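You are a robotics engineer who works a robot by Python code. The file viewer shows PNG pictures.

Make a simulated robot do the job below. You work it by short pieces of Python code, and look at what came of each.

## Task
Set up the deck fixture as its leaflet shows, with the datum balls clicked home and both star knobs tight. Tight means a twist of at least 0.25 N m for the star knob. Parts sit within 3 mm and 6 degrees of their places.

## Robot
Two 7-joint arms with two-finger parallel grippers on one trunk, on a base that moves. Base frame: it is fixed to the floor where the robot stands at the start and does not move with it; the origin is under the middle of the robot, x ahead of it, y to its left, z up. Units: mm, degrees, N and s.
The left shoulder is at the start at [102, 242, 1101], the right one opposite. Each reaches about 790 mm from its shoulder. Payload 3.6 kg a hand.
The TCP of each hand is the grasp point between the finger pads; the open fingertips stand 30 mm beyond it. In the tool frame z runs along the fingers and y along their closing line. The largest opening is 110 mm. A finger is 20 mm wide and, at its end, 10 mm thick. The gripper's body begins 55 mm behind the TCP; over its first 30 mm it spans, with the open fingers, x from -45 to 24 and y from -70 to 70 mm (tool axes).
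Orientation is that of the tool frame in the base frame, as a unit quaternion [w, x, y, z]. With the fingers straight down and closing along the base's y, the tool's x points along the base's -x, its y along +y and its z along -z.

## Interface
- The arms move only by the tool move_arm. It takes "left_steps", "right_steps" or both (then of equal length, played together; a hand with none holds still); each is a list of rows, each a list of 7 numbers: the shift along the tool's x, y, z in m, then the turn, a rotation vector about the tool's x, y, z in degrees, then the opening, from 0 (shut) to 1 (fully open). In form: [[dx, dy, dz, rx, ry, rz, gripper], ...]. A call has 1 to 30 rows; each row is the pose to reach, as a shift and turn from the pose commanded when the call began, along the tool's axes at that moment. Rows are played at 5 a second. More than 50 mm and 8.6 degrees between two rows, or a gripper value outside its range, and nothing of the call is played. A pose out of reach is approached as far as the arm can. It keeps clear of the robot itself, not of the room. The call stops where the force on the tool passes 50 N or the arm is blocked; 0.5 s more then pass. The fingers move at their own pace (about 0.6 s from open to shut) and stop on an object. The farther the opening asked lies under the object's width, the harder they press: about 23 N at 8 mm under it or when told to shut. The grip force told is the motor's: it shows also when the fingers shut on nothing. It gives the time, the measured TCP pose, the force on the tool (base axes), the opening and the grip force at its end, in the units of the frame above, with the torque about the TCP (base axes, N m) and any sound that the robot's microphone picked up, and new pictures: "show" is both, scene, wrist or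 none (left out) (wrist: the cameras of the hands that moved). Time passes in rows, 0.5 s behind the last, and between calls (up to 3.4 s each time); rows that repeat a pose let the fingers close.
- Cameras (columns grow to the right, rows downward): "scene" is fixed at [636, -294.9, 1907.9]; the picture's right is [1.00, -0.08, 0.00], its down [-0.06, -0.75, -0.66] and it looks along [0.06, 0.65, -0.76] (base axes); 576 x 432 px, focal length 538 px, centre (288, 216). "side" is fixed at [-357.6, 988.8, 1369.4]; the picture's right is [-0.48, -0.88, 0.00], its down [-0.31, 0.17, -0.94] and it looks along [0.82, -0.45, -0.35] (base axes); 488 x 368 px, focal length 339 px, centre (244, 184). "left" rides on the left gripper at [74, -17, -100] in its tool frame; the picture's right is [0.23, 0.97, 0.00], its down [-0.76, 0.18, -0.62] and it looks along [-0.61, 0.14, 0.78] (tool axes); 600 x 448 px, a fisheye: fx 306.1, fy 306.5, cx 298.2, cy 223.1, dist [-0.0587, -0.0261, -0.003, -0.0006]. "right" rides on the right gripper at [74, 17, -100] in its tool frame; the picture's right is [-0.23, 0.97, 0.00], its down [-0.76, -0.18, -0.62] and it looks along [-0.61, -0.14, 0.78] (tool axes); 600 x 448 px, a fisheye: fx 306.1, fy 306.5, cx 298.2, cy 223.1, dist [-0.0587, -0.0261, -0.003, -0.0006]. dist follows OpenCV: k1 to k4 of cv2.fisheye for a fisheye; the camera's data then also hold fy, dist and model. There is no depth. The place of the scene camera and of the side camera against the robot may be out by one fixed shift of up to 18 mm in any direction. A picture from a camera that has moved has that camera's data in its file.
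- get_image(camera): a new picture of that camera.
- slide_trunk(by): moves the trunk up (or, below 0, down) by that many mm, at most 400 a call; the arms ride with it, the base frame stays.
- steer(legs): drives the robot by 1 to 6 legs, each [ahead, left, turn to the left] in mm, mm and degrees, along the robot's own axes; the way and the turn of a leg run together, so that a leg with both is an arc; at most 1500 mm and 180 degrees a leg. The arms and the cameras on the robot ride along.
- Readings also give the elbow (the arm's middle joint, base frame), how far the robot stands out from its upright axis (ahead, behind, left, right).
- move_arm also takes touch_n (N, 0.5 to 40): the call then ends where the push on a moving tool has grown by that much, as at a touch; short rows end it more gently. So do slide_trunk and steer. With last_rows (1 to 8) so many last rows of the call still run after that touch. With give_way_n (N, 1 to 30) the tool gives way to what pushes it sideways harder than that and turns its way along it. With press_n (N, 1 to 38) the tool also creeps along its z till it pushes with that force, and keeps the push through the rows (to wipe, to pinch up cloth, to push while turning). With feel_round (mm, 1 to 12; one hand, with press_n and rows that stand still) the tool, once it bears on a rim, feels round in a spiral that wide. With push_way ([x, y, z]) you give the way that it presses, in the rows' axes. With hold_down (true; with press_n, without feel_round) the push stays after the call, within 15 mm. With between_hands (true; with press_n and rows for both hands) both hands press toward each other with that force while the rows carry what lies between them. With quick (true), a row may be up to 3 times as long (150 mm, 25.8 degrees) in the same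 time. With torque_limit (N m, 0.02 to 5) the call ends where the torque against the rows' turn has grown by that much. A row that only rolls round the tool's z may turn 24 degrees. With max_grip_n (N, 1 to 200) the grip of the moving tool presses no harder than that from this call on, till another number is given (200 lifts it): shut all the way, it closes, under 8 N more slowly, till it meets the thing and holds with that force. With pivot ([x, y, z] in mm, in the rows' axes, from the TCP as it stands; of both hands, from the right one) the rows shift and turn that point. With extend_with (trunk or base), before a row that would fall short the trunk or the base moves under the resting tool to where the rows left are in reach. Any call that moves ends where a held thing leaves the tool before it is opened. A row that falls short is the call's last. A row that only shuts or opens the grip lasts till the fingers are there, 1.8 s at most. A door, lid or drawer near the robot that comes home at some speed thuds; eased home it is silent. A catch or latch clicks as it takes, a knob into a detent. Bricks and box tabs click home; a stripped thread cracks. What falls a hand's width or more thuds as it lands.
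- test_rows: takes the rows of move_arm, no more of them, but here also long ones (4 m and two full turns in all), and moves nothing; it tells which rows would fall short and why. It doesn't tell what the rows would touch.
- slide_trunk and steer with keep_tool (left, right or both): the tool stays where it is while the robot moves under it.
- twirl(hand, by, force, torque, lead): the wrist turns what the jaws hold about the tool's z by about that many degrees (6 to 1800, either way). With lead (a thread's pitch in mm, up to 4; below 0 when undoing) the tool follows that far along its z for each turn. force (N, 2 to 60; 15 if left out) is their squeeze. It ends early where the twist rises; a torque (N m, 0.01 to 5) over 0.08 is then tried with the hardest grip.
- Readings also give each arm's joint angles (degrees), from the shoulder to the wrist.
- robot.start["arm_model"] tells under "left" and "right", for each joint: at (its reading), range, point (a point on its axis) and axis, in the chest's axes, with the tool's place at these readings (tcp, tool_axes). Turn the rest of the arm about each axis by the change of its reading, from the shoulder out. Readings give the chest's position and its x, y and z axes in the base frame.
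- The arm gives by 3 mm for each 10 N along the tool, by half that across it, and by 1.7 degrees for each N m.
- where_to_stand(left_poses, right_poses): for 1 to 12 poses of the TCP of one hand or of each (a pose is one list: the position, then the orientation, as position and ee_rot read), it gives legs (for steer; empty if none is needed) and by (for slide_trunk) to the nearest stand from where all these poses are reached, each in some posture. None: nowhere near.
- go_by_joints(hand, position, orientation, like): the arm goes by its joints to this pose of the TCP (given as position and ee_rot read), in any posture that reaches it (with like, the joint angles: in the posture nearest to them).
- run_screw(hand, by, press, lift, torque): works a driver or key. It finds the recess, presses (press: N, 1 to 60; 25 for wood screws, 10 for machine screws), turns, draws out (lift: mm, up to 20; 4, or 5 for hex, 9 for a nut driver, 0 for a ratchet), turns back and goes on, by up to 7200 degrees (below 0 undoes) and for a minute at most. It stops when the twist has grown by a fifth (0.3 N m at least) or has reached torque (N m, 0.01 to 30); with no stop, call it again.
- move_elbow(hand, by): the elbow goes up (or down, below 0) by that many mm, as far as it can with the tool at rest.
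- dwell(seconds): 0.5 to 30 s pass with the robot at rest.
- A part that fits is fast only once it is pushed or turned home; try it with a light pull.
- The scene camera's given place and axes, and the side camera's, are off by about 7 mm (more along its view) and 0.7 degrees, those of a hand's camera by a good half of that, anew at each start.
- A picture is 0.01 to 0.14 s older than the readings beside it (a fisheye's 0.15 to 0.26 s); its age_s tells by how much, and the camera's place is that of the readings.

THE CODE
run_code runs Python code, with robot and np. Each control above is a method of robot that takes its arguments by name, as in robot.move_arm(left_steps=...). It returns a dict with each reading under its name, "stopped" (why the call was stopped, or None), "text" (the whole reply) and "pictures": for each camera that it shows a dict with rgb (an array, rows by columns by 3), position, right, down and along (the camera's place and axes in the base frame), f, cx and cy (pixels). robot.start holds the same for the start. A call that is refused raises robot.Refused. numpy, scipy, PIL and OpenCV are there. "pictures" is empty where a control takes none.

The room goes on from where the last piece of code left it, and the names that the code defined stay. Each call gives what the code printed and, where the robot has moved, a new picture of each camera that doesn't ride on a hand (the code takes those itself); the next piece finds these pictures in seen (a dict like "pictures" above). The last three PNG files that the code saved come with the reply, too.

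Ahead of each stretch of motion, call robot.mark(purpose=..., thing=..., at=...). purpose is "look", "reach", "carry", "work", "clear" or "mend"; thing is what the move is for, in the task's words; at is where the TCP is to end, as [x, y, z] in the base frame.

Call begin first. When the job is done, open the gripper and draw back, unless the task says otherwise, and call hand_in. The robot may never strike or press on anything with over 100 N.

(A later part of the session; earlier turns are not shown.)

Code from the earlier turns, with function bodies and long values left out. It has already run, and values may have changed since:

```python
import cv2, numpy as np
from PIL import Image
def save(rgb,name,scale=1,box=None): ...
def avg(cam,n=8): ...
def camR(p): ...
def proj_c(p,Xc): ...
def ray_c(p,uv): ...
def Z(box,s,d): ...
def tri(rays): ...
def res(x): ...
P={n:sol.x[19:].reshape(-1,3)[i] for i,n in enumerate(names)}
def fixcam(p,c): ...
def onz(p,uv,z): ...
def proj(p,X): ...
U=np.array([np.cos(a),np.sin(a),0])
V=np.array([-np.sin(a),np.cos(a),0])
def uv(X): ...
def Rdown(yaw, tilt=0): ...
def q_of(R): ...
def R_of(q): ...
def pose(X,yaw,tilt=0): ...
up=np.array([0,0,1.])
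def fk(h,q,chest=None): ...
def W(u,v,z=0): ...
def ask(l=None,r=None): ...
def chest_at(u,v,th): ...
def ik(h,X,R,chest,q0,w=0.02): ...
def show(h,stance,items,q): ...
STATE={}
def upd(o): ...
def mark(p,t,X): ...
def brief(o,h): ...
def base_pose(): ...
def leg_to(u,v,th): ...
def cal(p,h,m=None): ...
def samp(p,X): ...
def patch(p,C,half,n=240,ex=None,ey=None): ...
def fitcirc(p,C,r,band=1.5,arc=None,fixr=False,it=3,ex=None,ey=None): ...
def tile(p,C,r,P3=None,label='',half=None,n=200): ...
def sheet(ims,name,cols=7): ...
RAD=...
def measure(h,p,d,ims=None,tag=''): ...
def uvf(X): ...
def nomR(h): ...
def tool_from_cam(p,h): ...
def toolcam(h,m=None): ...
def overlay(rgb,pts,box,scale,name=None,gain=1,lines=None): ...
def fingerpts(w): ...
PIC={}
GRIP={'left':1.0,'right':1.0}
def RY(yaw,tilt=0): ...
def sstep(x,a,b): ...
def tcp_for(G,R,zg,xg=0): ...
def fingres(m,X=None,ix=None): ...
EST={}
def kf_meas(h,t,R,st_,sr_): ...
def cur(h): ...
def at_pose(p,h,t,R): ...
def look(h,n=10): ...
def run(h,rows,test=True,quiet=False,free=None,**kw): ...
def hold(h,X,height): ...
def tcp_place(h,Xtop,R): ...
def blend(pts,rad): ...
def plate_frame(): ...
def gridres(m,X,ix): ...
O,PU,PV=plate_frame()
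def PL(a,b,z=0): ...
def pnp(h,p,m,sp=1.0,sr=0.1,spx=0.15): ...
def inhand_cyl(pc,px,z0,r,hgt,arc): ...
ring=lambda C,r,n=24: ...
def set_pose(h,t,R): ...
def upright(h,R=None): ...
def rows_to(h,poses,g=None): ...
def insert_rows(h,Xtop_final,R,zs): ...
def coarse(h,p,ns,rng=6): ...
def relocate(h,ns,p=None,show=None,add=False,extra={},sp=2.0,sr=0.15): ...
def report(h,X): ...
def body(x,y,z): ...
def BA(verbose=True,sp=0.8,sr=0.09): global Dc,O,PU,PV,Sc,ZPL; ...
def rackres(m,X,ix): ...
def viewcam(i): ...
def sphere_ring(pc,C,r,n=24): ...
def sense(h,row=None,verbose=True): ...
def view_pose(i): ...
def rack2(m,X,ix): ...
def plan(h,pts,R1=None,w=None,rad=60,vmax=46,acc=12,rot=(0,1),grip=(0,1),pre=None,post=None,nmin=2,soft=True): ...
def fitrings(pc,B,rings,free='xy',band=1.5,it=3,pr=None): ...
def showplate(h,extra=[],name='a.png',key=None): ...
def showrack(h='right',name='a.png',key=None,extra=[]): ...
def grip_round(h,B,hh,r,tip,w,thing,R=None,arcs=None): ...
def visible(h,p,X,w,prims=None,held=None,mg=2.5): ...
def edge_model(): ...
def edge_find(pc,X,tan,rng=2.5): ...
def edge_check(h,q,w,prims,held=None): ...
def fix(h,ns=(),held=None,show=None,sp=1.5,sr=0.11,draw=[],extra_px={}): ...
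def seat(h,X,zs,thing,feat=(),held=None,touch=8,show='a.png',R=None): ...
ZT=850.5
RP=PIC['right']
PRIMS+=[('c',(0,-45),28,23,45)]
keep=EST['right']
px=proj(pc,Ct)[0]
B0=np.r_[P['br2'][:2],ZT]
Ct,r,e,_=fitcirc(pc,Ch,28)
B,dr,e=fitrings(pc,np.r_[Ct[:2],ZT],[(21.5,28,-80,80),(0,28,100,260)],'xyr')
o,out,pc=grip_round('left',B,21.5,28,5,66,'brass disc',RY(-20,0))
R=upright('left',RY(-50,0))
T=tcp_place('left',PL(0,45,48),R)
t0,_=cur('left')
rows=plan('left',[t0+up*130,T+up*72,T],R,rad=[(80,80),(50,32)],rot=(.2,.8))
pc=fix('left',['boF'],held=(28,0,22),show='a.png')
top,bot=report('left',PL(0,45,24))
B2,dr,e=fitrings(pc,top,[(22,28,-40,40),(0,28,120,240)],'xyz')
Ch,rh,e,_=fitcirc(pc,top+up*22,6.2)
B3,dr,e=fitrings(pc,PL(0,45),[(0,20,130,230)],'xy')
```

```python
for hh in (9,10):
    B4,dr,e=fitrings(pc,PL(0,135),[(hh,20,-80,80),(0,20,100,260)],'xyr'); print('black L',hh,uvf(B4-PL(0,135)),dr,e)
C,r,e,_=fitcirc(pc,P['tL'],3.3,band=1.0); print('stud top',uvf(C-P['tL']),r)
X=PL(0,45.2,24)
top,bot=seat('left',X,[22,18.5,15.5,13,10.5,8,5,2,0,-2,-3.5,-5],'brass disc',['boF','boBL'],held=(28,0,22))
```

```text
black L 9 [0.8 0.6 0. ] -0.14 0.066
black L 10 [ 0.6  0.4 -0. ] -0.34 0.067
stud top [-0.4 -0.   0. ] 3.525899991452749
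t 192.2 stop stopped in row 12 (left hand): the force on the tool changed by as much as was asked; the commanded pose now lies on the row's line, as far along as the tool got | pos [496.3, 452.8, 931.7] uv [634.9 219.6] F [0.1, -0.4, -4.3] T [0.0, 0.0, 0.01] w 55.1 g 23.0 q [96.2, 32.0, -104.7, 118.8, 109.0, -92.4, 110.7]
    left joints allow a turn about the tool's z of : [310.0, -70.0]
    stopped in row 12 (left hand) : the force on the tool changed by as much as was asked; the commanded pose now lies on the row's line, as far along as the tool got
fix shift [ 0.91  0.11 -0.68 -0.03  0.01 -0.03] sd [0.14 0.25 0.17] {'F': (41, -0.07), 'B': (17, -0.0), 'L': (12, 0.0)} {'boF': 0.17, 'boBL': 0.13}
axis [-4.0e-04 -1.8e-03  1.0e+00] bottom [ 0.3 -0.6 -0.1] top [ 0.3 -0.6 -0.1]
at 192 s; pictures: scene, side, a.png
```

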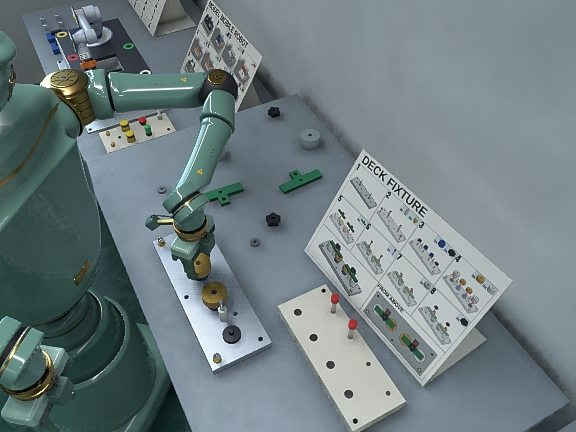

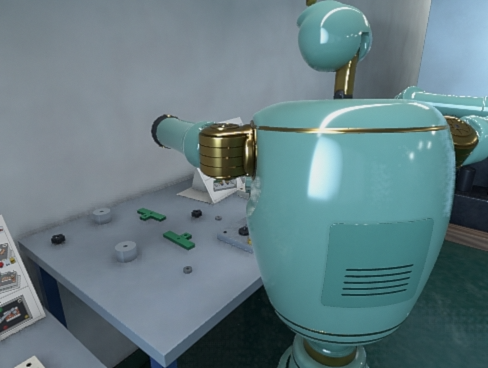

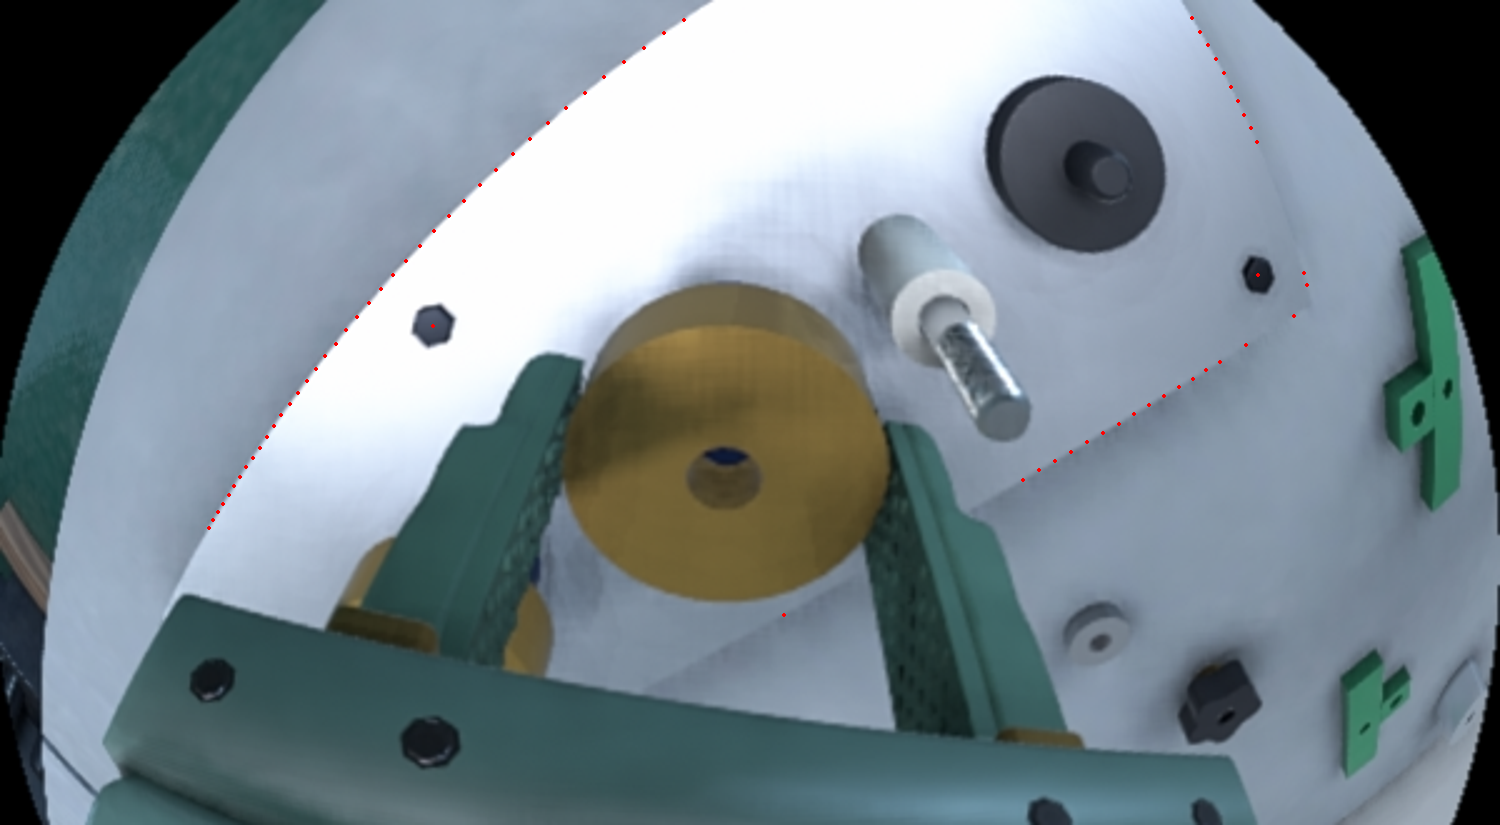

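```python
PRIMS+=[('c',(0,45),28,23,46)]
def release_rows(h,rows,down=1.5):
    d=list(cur(h)[1].T@(-up)*down/1000); rows[0][:3]=[float(x) for x in d]
    return [[float(x) for x in d]+[0,0,0,GRIP[h]]]+rows
t0,_=cur('left'); R=RY(-5,10); G=np.r_[P['g2'][:2],ZT+24]; T=tcp_for(G,R,20)+up*40
rows=release_rows('left',plan('left',[t0+up*100,T+up*70-U*10,T],R,w=72,pre=[68],rad=[(35,35),(110,60)],rot=(.2,.85),grip=(.2,.6)))
print(len(rows))
mark('reach','grey disc',T)
o=run('left',rows,free=False)
look('left',16); PIC['left_fix']=None; pc=cal(PIC['left'],'left'); B0=np.r_[P['g2'][:2],ZT]
overlay(PIC['left']['rgb'],proj(pc,ring(B0,28)+ring(B0+up*36,28)+[P[n] for n in('g1','c1','c2','k1','k2','c2t')]),(0,0,600,330),2.5,'a.png')
```

```text
25
t 197.5 stop None | pos [798.0, 907.7, 933.8] uv [1092.  518.] F [0.5, -0.2, -0.4] T [0.02, -0.01, 0.02] w 72.1 g 0.1 q [93.5, 68.9, -102.2, 55.4, 115.9, -79.7, 50.1]
    left joints allow a turn about the tool's z of : [220.0, -120.0]
at 198 s; pictures: scene, side, a.png
```

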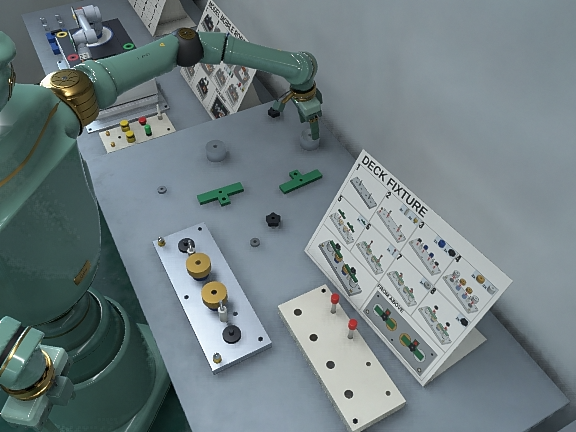

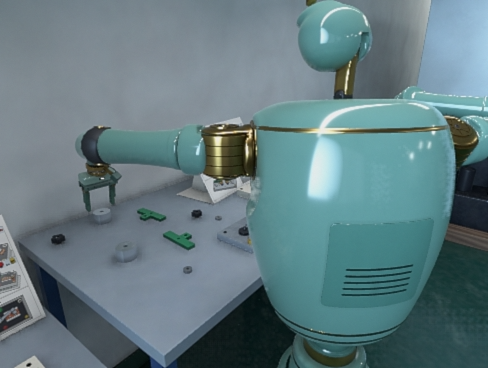

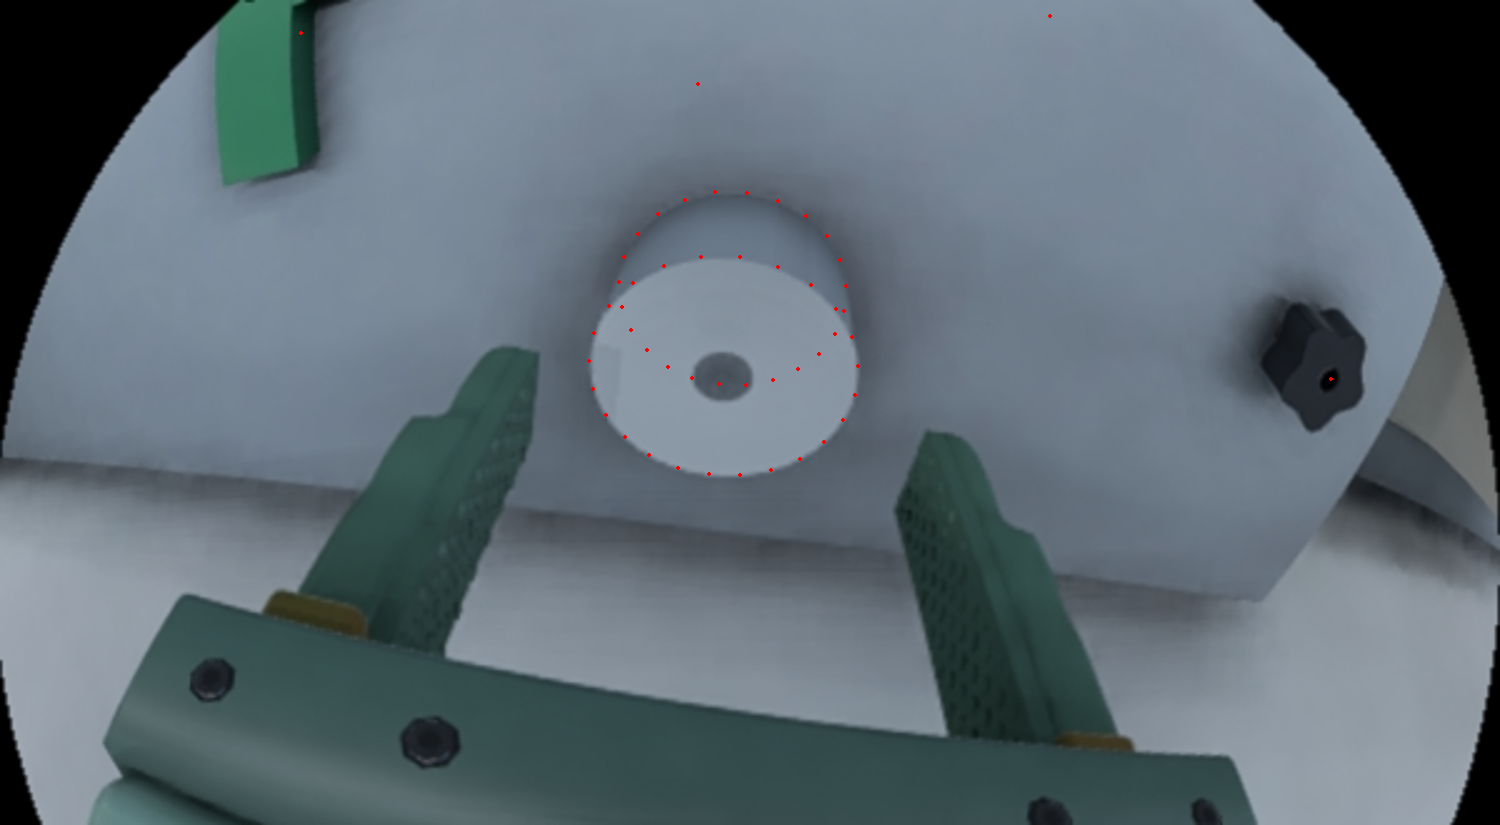

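```python
ZT=850.2
for hh in (35,36,37):
    B,dr,e=fitrings(pc,np.r_[P['g2'][:2],ZT],[(hh,28,-175,175),(0,28,130,230)],'xyz'); print(hh,uvf(B),dr,e)
Bt,dr,e=fitrings(pc,P['g2'],[(0,28,-175,175)],'xyz'); print('top',uvf(Bt),e)
R=RY(-5,10); T=tcp_for(Bt-up*12,R,20)
rows=plan('left',[T],R,w=66,vmax=16,acc=8,post=[0,0],soft=False)
mark('reach','grey disc',T)
o=run('left',rows); p=look('left',16); pc=cal(p,'left')
B2,dr,e=fitrings(pc,Bt,[(0,28,-50,50),(0,28,115,245)],'xyz',band=2.2); print('top',uvf(B2),e)
Ch,rh,e,_=fitcirc(pc,B2,6.3); print('hole',uvf(Ch),rh)
hold('left',B2-up*36,0)
overlay(p['rgb'],proj(pc,ring(B2,28,36)+ring(B2-up*36,28,36)+ring(B2,6.3,12)),(200,90,400,260),5,'a.png',1.2)
```

```text
35 [1098.4  516.1  850.9] -0.0 0.131
36 [1098.6  516.2  849.7] -0.0 0.067
37 [1098.8  516.2  848.5] 0.0 0.068
top [1098.7  516.2  885.7] 0.067
t 199.6 stop None | pos [801.8, 909.4, 892.7] uv [1096.1  518.1] F [0.3, 0.7, 0.0] T [0.03, -0.02, 0.01] w 54.9 g 22.9 q [86.8, 65.4, -101.4, 49.9, 116.5, -73.0, 45.6]
    left_mean force : [-0.37, 0.08, -0.43]
    right_mean force : [-0.26, 0.48, -0.18]
    left joints allow a turn about the tool's z of : [220.0, -130.0]
   vs cmd: read [ 0.2  1.8 -0.7] [-0.1  -0.02  0.07] cam [ 1.2  0.2 -0.7] [-0.07  0.03  0.15]
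top [1098.9  516.8  885.8] 0.069
hole [1098.9  516.8  885.8] 6.307070233336398
held top in tool [ 4.49  0.12 43.  ]
at 200 s; pictures: scene, side, a.png
```

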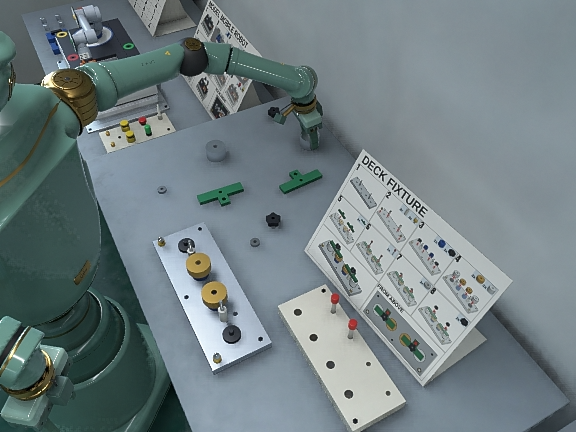

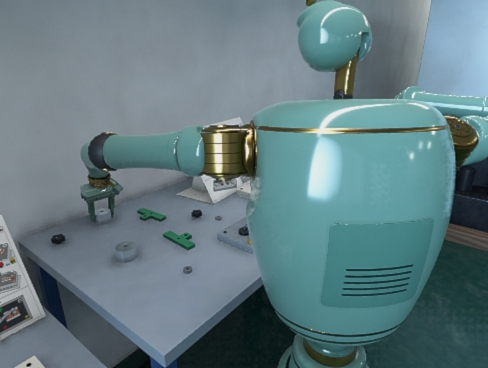

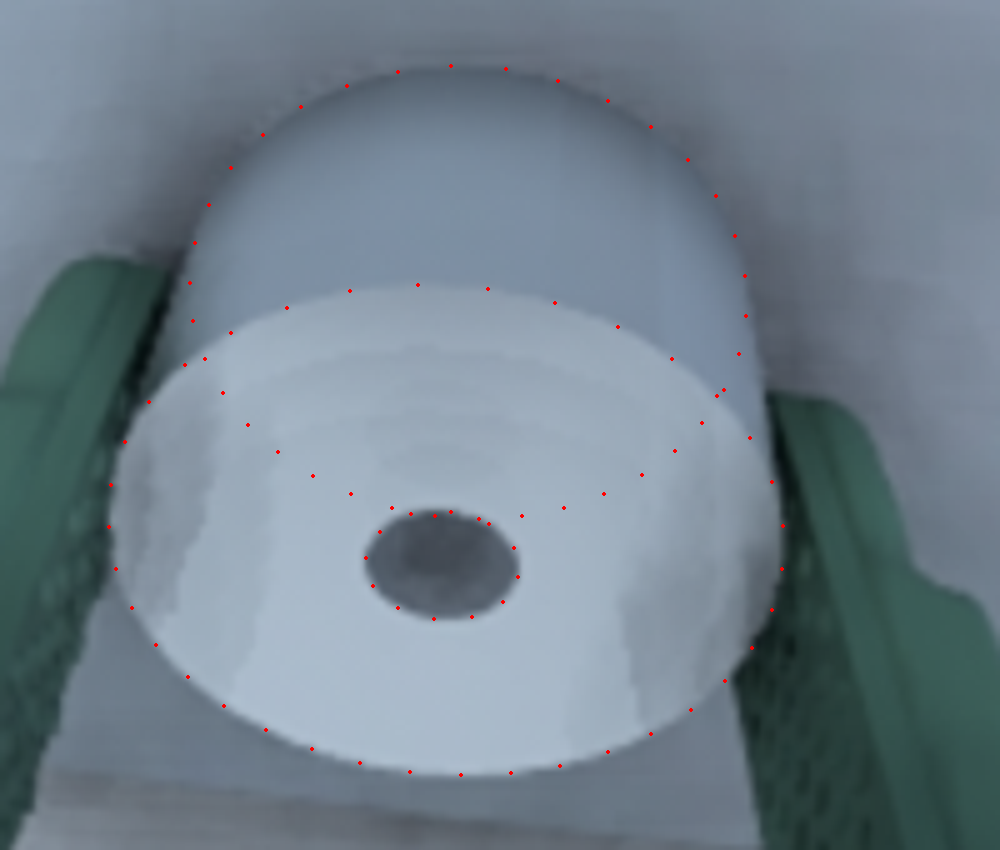

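```python
R=upright('left',RY(-50,10)); T=tcp_place('left',PL(0,-135,35),R); t0,_=cur('left')
rows=plan('left',[t0+up*125-U*10,T+up*85,T],R,rad=[(80,90),(55,33)],rot=(.2,.8))
print(len(rows))
mark('carry','grey disc',T)
o=run('left',rows)
look('left',16)
pc=fix('left',['boF'],held=(28,0,36),show='a.png')
top,bot=report('left',PL(0,-135,10))
B2,dr,e=fitrings(pc,top+up*36,[(0,28,-50,50),(0,28,115,245)],'xyz'); print('slip',uvf(B2-top-up*36),e)
B3,dr,e=fitrings(pc,PL(0,-135),[(0,20,140,220)],'xy'); print('black R',uvf(B3-PL(0,-135)),e)
B4,dr,e=fitrings(pc,PL(0,-45,46),[(0,28,-175,175)],'xyz'); print('brass R top',uvf(B4-PL(0,-45)),e)
```

```text
26
t 205.6 stop None | pos [563.9, 288.4, 946.8] uv [632.   41.8] F [0.3, 0.1, -1.5] T [0.01, -0.03, 0.0] w 54.9 g 23.1 q [97.0, 6.0, -102.1, 82.0, 108.0, -89.5, 99.9]
    left joints allow a turn about the tool's z of : [270.0, -100.0]
   vs cmd: read [-1.3 -0.7 -2.9] [ 0.41 -0.05  0.16] cam [-0.8 -1.8 -0.5] [0.36 0.15 0.19]
fix shift [ 1.53 -1.4  -0.05 -0.14 -0.02  0.02] sd [0.27 0.27 0.45] {'F': (16, -0.0), 'B': (20, -0.02)} {'boF': 0.51}
axis [ 8.0e-04 -3.6e-03  1.0e+00] bottom [-0.4 -2.3 23.3] top [-0.4 -2.3 23.3]
slip [ 0.1 -0.2 -0.2] 0.133
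black R [-0.1 -1.7 -0. ] 0.058
brass R top [ 1.5 -1.2 45.4] 0.058
at 206 s; pictures: scene, side, a.png
```

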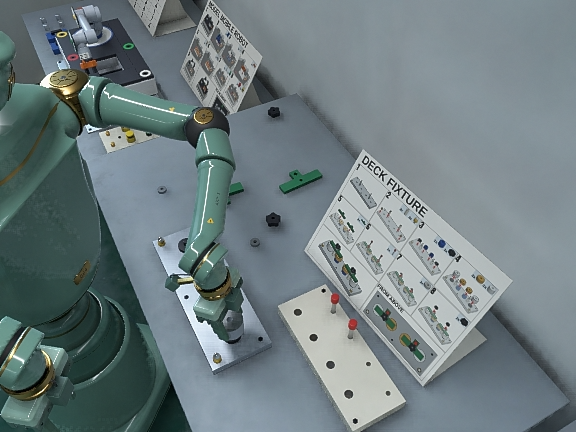

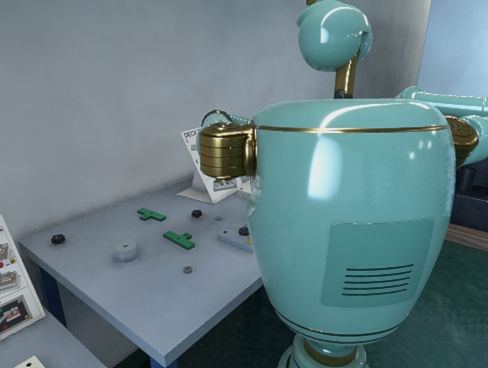

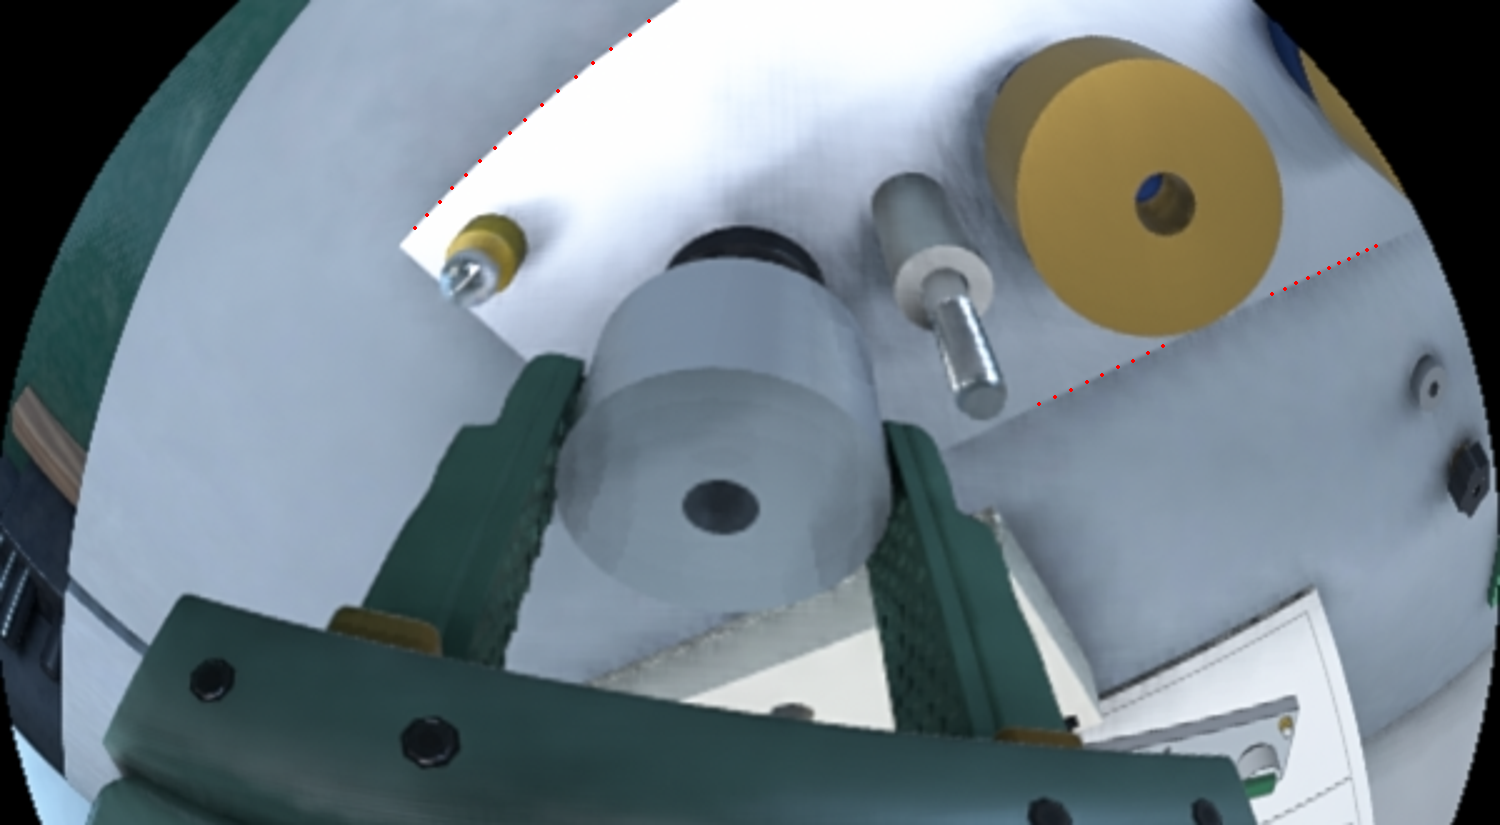

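```python
RAD['tR']=RAD['tL']=3.5; P['tR']=PL(0,-90,74.4); P['tL']=PL(0,90,74.4)
pc=fix('left',['tR'],held=(28,0,36),extra_px=dict(cFR=(398.5/2.5,246/2.5)))
top,bot=report('left',PL(0,-135,10))
B3,dr,e=fitrings(pc,PL(0,-135),[(0,20,140,220)],'xy',band=2); print('black R',uvf(B3-PL(0,-135)),e)
B5,dr,e=fitrings(pc,PL(-50,-172),[(0,8.9,100,260)],'xy'); print('ball R',uvf(B5-PL(-50,-172)),e)
B4,dr,e=fitrings(pc,PL(0,-45,46),[(0,28,-175,175)],'xyz'); print('brass R top',uvf(B4-PL(0,-45)),e)
X=B3+up*9.5
top,bot=seat('left',X,[20,17,14.5,12.5,10.5,8,5,2,0,-2,-3.5,-5],'grey disc',['tR'],held=(28,0,36))
```

```text
fix shift [ 1.25 -0.38 -0.01 -0.02  0.16  0.1 ] sd [0.39 0.08 0.23] {'F': (16, -0.01), 'B': (21, -0.08)} {'tR': 0.55, 'cFR': 0.32}
axis [ 0.004  -0.0057  1.    ] bottom [-0.4 -1.1 23.3] top [-0.4 -1.1 23.3]
black R [-0.1 -0.4 -0. ] 0.063
ball R [ 0.2  0.  -0. ] 0.063
brass R top [ 1.4 -0.  45.7] 0.066
t 208.5 stop stopped in row 12 (left hand): the force on the tool changed by as much as was asked; the commanded pose now lies on the row's line, as far along as the tool got | pos [563.0, 290.9, 924.6] uv [632.1  44.5] F [0.7, -0.4, -0.2] T [0.0, 0.04, 0.0] w 54.9 g 22.9 q [94.4, 6.2, -103.0, 81.7, 104.0, -87.1, 99.7]
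    left joints allow a turn about the tool's z of : [270.0, -90.0]
    stopped in row 12 (left hand) : the force on the tool changed by as much as was asked; the commanded pose now lies on the row's line, as far along as the tool got
fix shift [ 1.05 -0.48  0.46 -0.1   0.06  0.09] sd [0.12 0.09 0.17] {'F': (17, 0.04), 'B': (12, -0.03)} {'tR': 0.04}
axis [-0.0044  0.0056  1.    ] bottom [0.2 1.  1. ] top [0.2 1.  1. ]
at 209 s; pictures: scene, side, a.png
```

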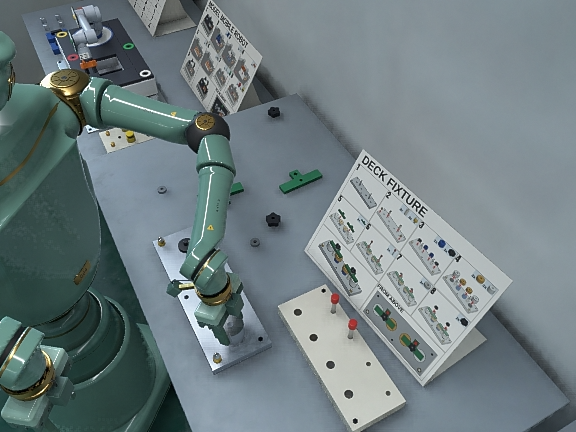

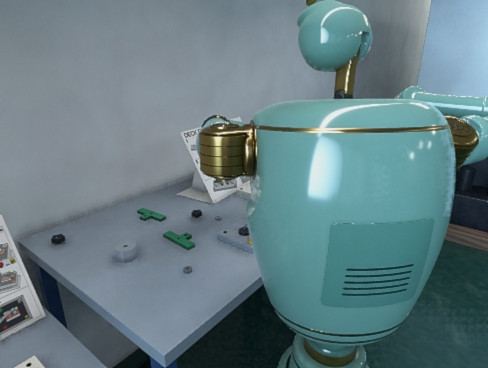

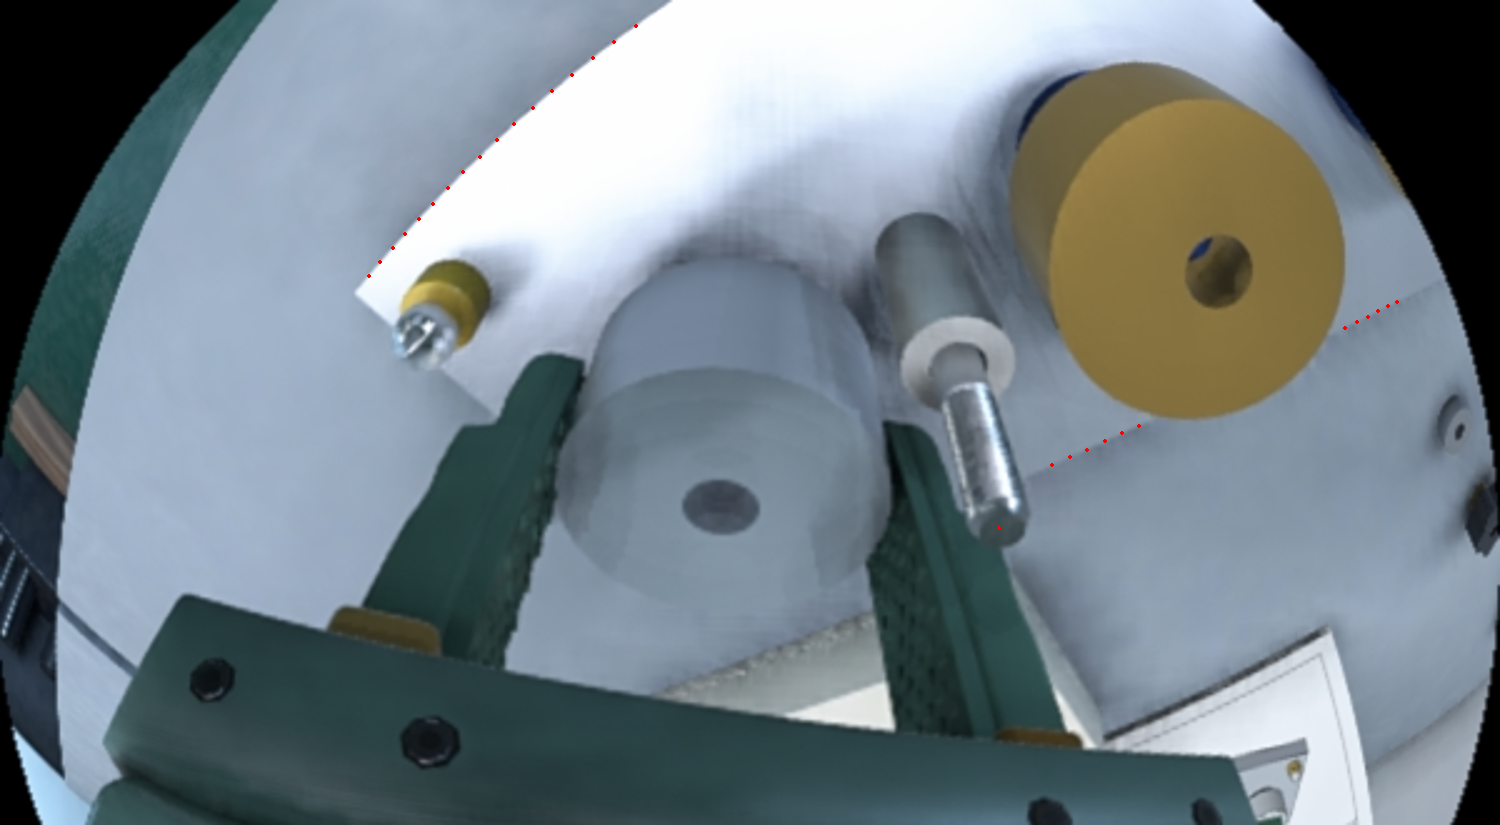

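```python
PRIMS+=[('c',(0,-135),28,10,46)]
t0,_=cur('left'); R=RY(-30,0); T=np.r_[P['g1'][:2],886+14+30]
rows=release_rows('left',plan('left',[t0+up*105,T+up*95,T],R,w=72,pre=[68],rad=[(35,35),(110,70)],rot=(.2,.85),grip=(.2,.6)),0.7)
print(len(rows))
mark('reach','grey disc',T)
o=run('left',rows,free=False)
look('left',16); PIC['left_fix']=None; pc=cal(PIC['left'],'left'); B0=np.r_[P['g1'][:2],ZT]
overlay(PIC['left']['rgb'],proj(pc,ring(B0,28)+ring(B0+up*36,28)+[P[n] for n in('c1','c1t','c2','k1','k2','c2t')]),(0,0,600,330),2.5,'a.png')
```

```text
27
t 214.2 stop None | pos [531.4, 880.7, 932.2] uv [836.4 598.7] F [0.5, -0.9, -0.3] T [-0.03, 0.01, -0.01] w 72.0 g 0.1 q [122.9, 116.2, -122.4, 122.0, 109.5, -106.7, 58.0]
    left joints allow a turn about the tool's z of : [250.0, -120.0]
at 214 s; pictures: scene, side, a.png
```

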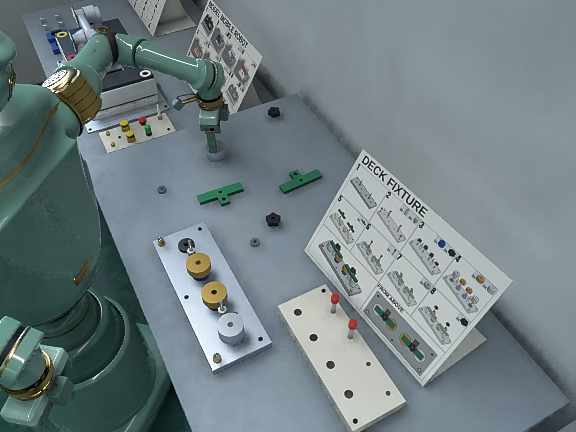

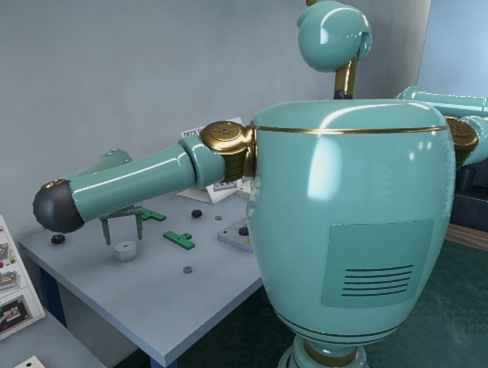

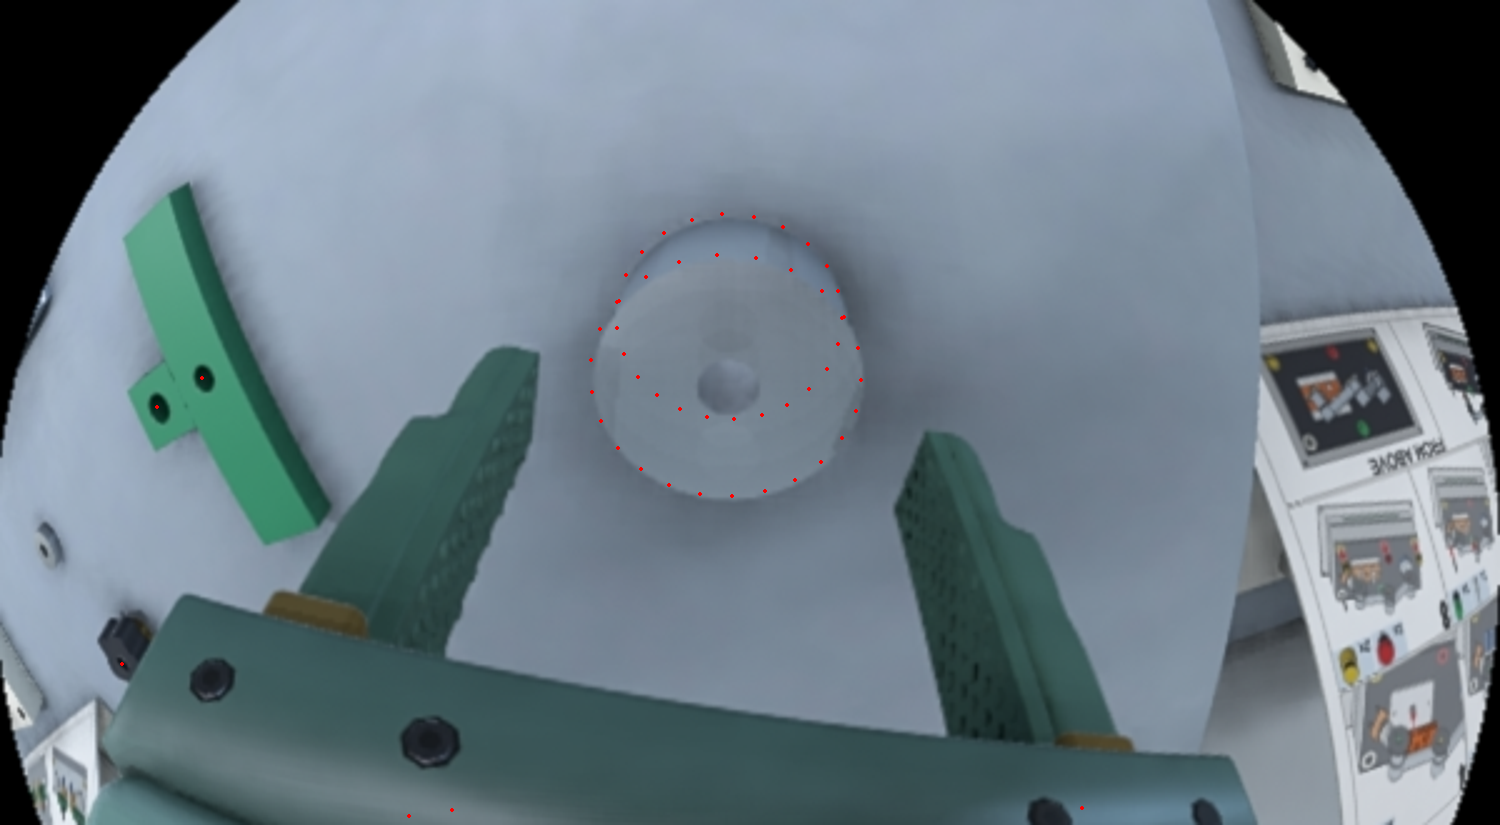

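```python
print('elbow',uv(np.array(STATE['left_elbow'])))
Bt,dr,e=fitrings(pc,P['g1'],[(0,28,-130,130),(-36,28,130,230)],'xyz',band=2); print('top',uvf(Bt),e)
Ch,rh,e,_=fitcirc(pc,Bt,6.3); print('hole',uvf(Ch),rh)
R=RY(-30,0); T=Bt+up*(30-23)
rows=plan('left',[T],R,w=66,vmax=16,acc=8,post=[0,0],soft=False)
mark('reach','grey disc',T)
o=run('left',rows); p=look('left',16); pc=cal(p,'left')
B2,dr,e=fitrings(pc,Bt,[(0,28,-50,50),(0,28,115,245)],'xyz',band=2.2); print('top',uvf(B2),e)
Ch,rh,e,_=fitcirc(pc,B2,6.3); print('hole',uvf(Ch),rh)
hold('left',B2-up*36,0)
overlay(p['rgb'],proj(pc,ring(B2,28,36)+ring(B2-up*36,28,36)+ring(B2,6.3,12)),(200,90,400,260),5,'a.png',1.2)
```

```text
elbow [ 646.  817. 1140.]
top [835.9 599.1 886. ] 0.1
hole [835.9 599.2 886. ] 6.408641191467155
t 216.3 stop None | pos [531.5, 881.5, 891.8] uv [836.8 599.4] F [0.1, -0.4, -0.1] T [0.0, -0.02, -0.01] w 55.4 g 23.4 q [122.3, 114.9, -130.4, 119.1, 101.4, -95.9, 53.7]
    left_mean force : [0.05, -0.35, 0.76]
    right_mean force : [-0.28, -0.3, -0.29]
    left joints allow a turn about the tool's z of : [230.0, -120.0]
   vs cmd: read [ 0.8  0.6 -1.2] [-0.11  0.01  0.05] cam [ 0.2  1.4 -1.8] [-0.12  0.04  0.12]
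top [836.9 599.4 886.5] 0.102
hole [836.9 599.4 886.5] 6.357698352450151
held top in tool [-0.54  0.12 41.54]
at 216 s; pictures: scene, side, a.png
```

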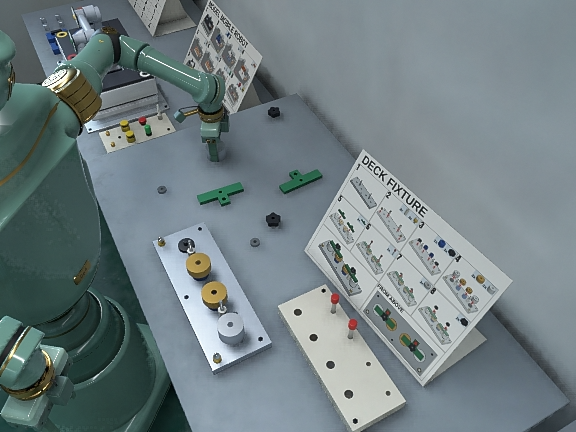

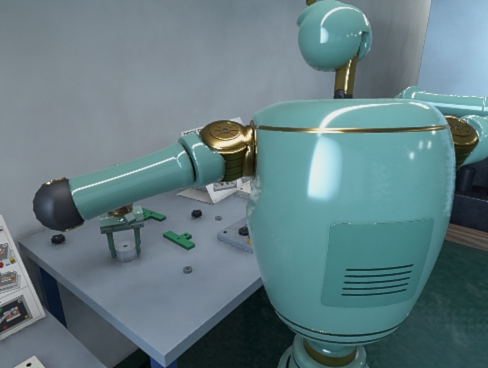

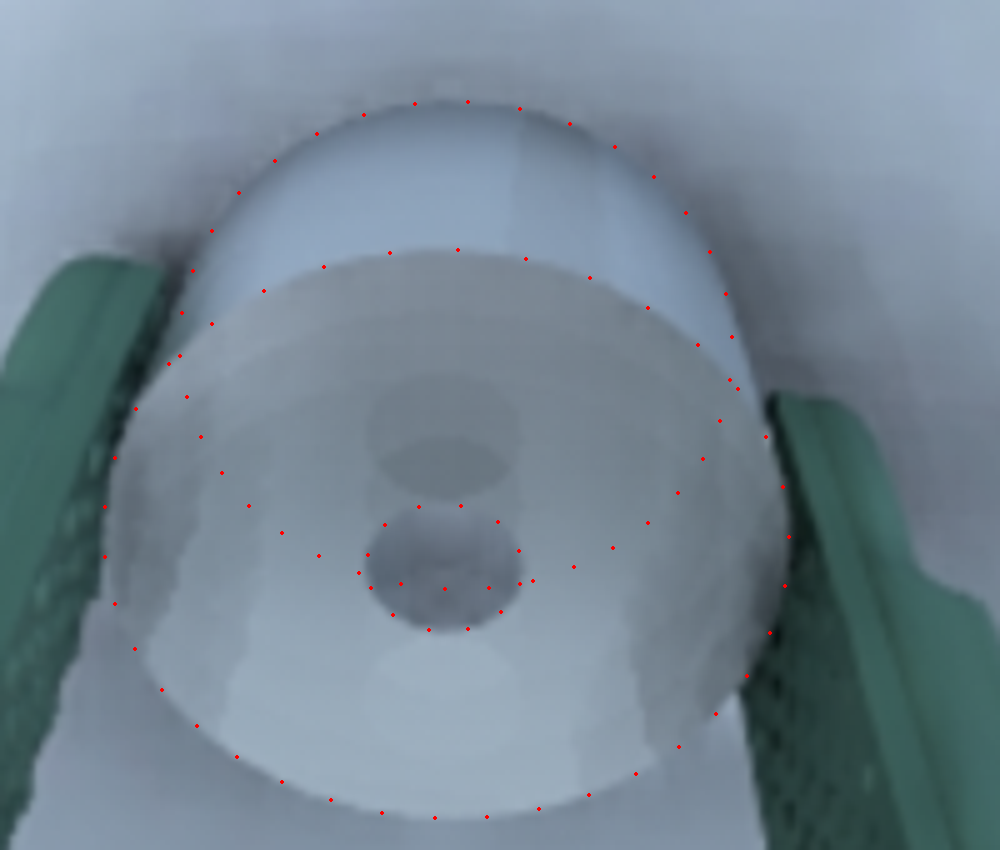

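```python
R=upright('left',RY(-50,0)); T=tcp_place('left',PL(0,135,32),R); t0,_=cur('left')
rows=plan('left',[t0+up*100,T+up*55,T],R,rad=[(70,80),(55,40)],rot=(.2,.8))
print(len(rows))
mark('carry','grey disc',T)
o=run('left',rows)
look('left',16)
pc=fix('left',['boF'],held=(28,0,36),show='a.png')
top,bot=report('left',PL(0,135,10))
B2,dr,e=fitrings(pc,top+up*36,[(0,28,-50,50),(0,28,115,245)],'xyz'); print('slip',uvf(B2-top-up*36),e)
B3,dr,e=fitrings(pc,PL(0,135),[(0,20,140,220)],'xy',band=2); print('black L',uvf(B3-PL(0,135)),e)
B5,dr,e=fitrings(pc,PL(-50,172),[(0,8.9,100,260)],'xy'); print('ball L',uvf(B5-PL(-50,172)),e)
```

```text
19
Traceback (most recent call last):
  File "code97", line 6, in <module>
    o=run('left',rows)
  File "code22", line 31, in run
    if 'every row is in reach' not in t['text']: raise RuntimeError('NOT RUN: '+t['text'])
                                                 ^^^^^^^^^^^^^^^^^^^^^^^^^^^^^^^^^^^^^^^^^
RuntimeError: NOT RUN: left hand would fall short: row 9, 10 (row 9: joint 4 at its end (1 is at the shoulder); short by 32.0 mm and 3.0 degrees; another posture of the arm reaches the last pose; with extend_with the robot looks for a place from which the rows are in reach)
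at 216 s; pictures: scene, side
```

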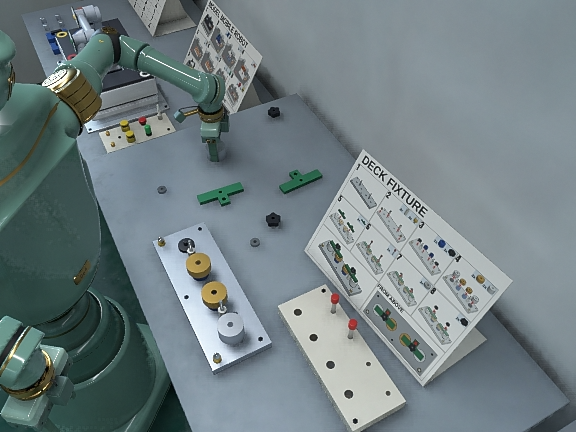

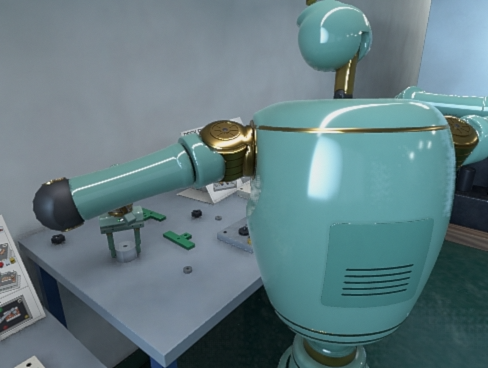

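```python
rows=plan('left',[t0+up*95,W(770,385,1000),T+up*52,T],R,rad=[(65,80),90,(50,38)],rot=(.2,.8))
print(len(rows))
mark('carry','grey disc',T)
o=run('left',rows)
look('left',16)
pc=fix('left',['boF'],held=(28,0,36),show='a.png')
top,bot=report('left',PL(0,135,10))
B2,dr,e=fitrings(pc,top+up*36,[(0,28,-50,50),(0,28,115,245)],'xyz'); print('slip',uvf(B2-top-up*36),e)
B3,dr,e=fitrings(pc,PL(0,135),[(0,20,140,220)],'xy',band=2); print('black L',uvf(B3-PL(0,135)),e)
B5,dr,e=fitrings(pc,PL(-50,172),[(0,8.9,100,260)],'xy'); print('ball L',uvf(B5-PL(-50,172)),e)
```

```text
19
t 220.2 stop None | pos [461.3, 535.6, 943.2] uv [635.5 309.5] F [0.0, -0.1, -2.8] T [-0.02, 0.02, -0.01] w 55.4 g 23.4 q [105.5, 44.9, -114.4, 137.6, 105.1, -87.0, 113.8]
    left joints allow a turn about the tool's z of : [290.0, -60.0]
   vs cmd: read [ 0.8 -0.3 -1.9] [-0.13 -0.01  0.21] cam [ 0.  -1.7 -0.3] [ 0.02 -0.03  0.13]
fix shift [ 0.07 -0.64 -0.06 -0.   -0.    0.05] sd [0.18 0.17 0.4 ] {'F': (45, -0.07), 'L': (31, 0.01)} {'boF': 0.2}
axis [-4.e-04  7.e-04  1.e+00] bottom [-0.2 -1.5 20.9] top [-0.2 -1.5 20.9]
slip [ 0.1 -0.  -0. ] 0.106
black L [0.5 0.2 0. ] 0.097
ball L [0.3 0.  0. ] 0.102
at 220 s; pictures: scene, side, a.png
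```

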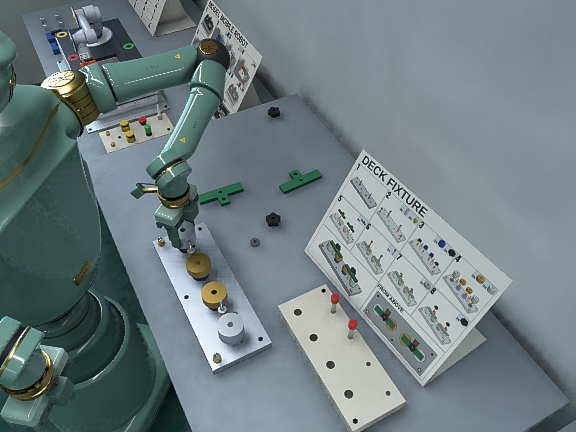

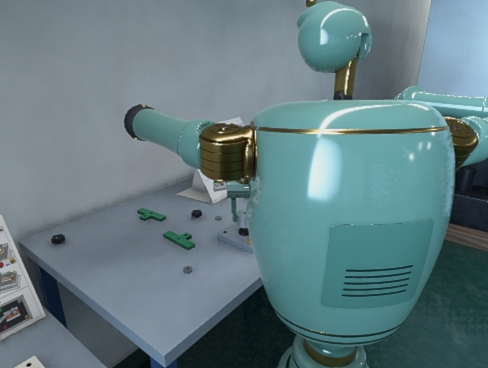

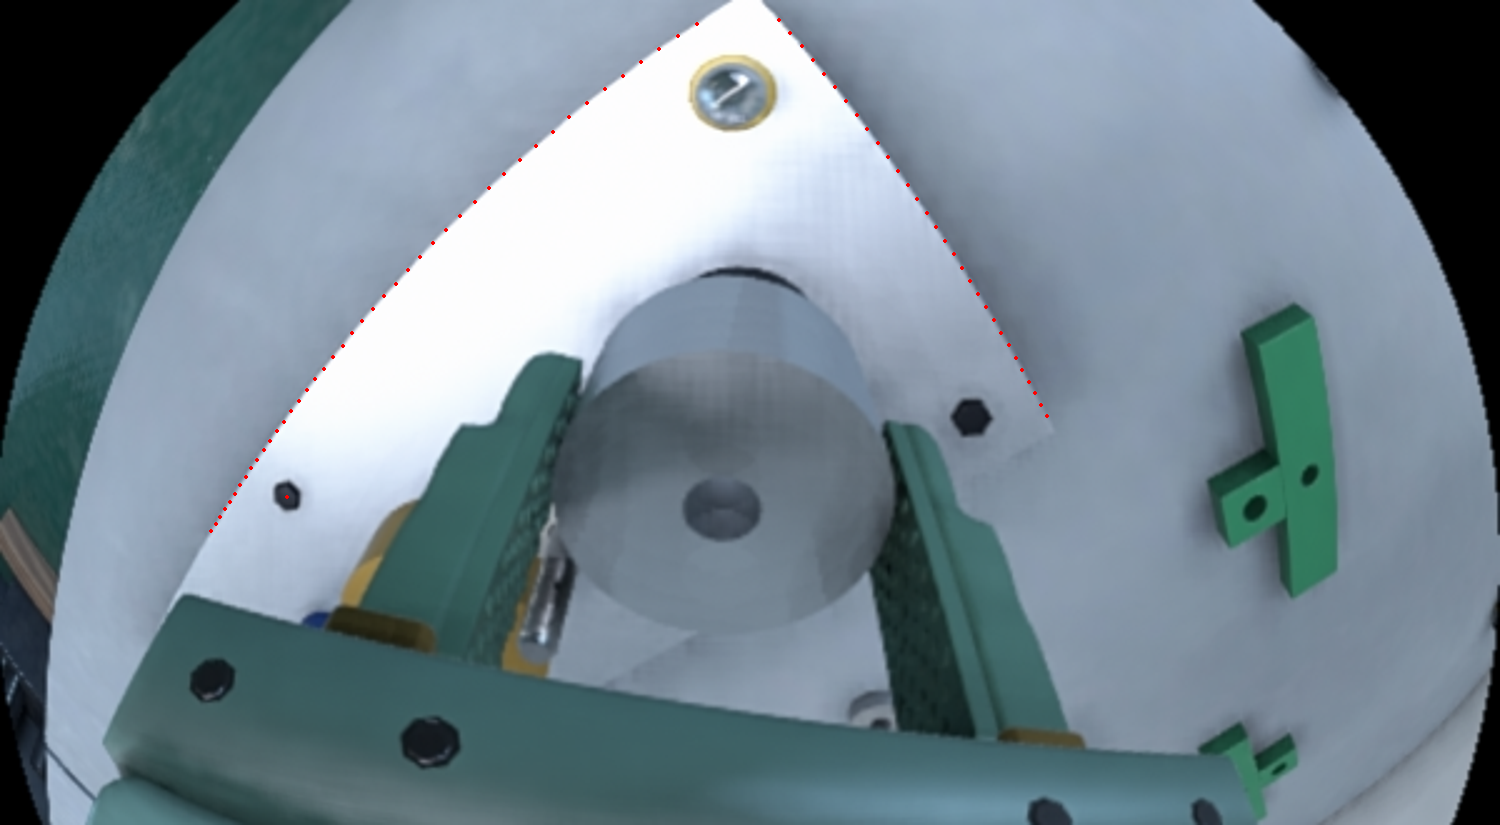

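```python
X=PL(0.4,135.2,10)
top,bot=seat('left',X,[18,15.5,13.5,11.5,9,6,3,1,-1,-2.5,-4],'grey disc',['boF','boBL'],held=(28,0,36))
pc=cal(PIC['left_fix'],'left')
# clamp outline, for the next grip
Lc1=PIC['left_fix']
im=Image.fromarray(np.clip(patch(pc,P['c1'],75,750,ex=U,ey=-V),0,255).astype(np.uint8)); im.save('b.png')
```

```text
t 223.0 stop stopped in row 11 (left hand): the force on the tool changed by as much as was asked; the commanded pose now lies on the row's line, as far along as the tool got | pos [460.1, 537.8, 923.8] uv [635.3 311.9] F [-0.2, -0.7, -1.4] T [0.01, -0.02, 0.01] w 55.4 g 23.0 q [102.1, 44.9, -115.7, 136.5, 100.4, -85.9, 113.6]
    left joints allow a turn about the tool's z of : [290.0, -60.0]
    stopped in row 11 (left hand) : the force on the tool changed by as much as was asked; the commanded pose now lies on the row's line, as far along as the tool got
fix shift [ 0.15 -0.46 -0.38  0.03 -0.    0.02] sd [0.13 0.11 0.17] {'F': (39, -0.07), 'L': (30, 0.01)} {'boF': 0.12, 'boBL': 0.03}
axis [-0.0016 -0.001   1.    ] bottom [ 0.1  0.4 -0.1] top [ 0.1  0.4 -0.1]
at 223 s; pictures: scene, side, a.png, b.png
```

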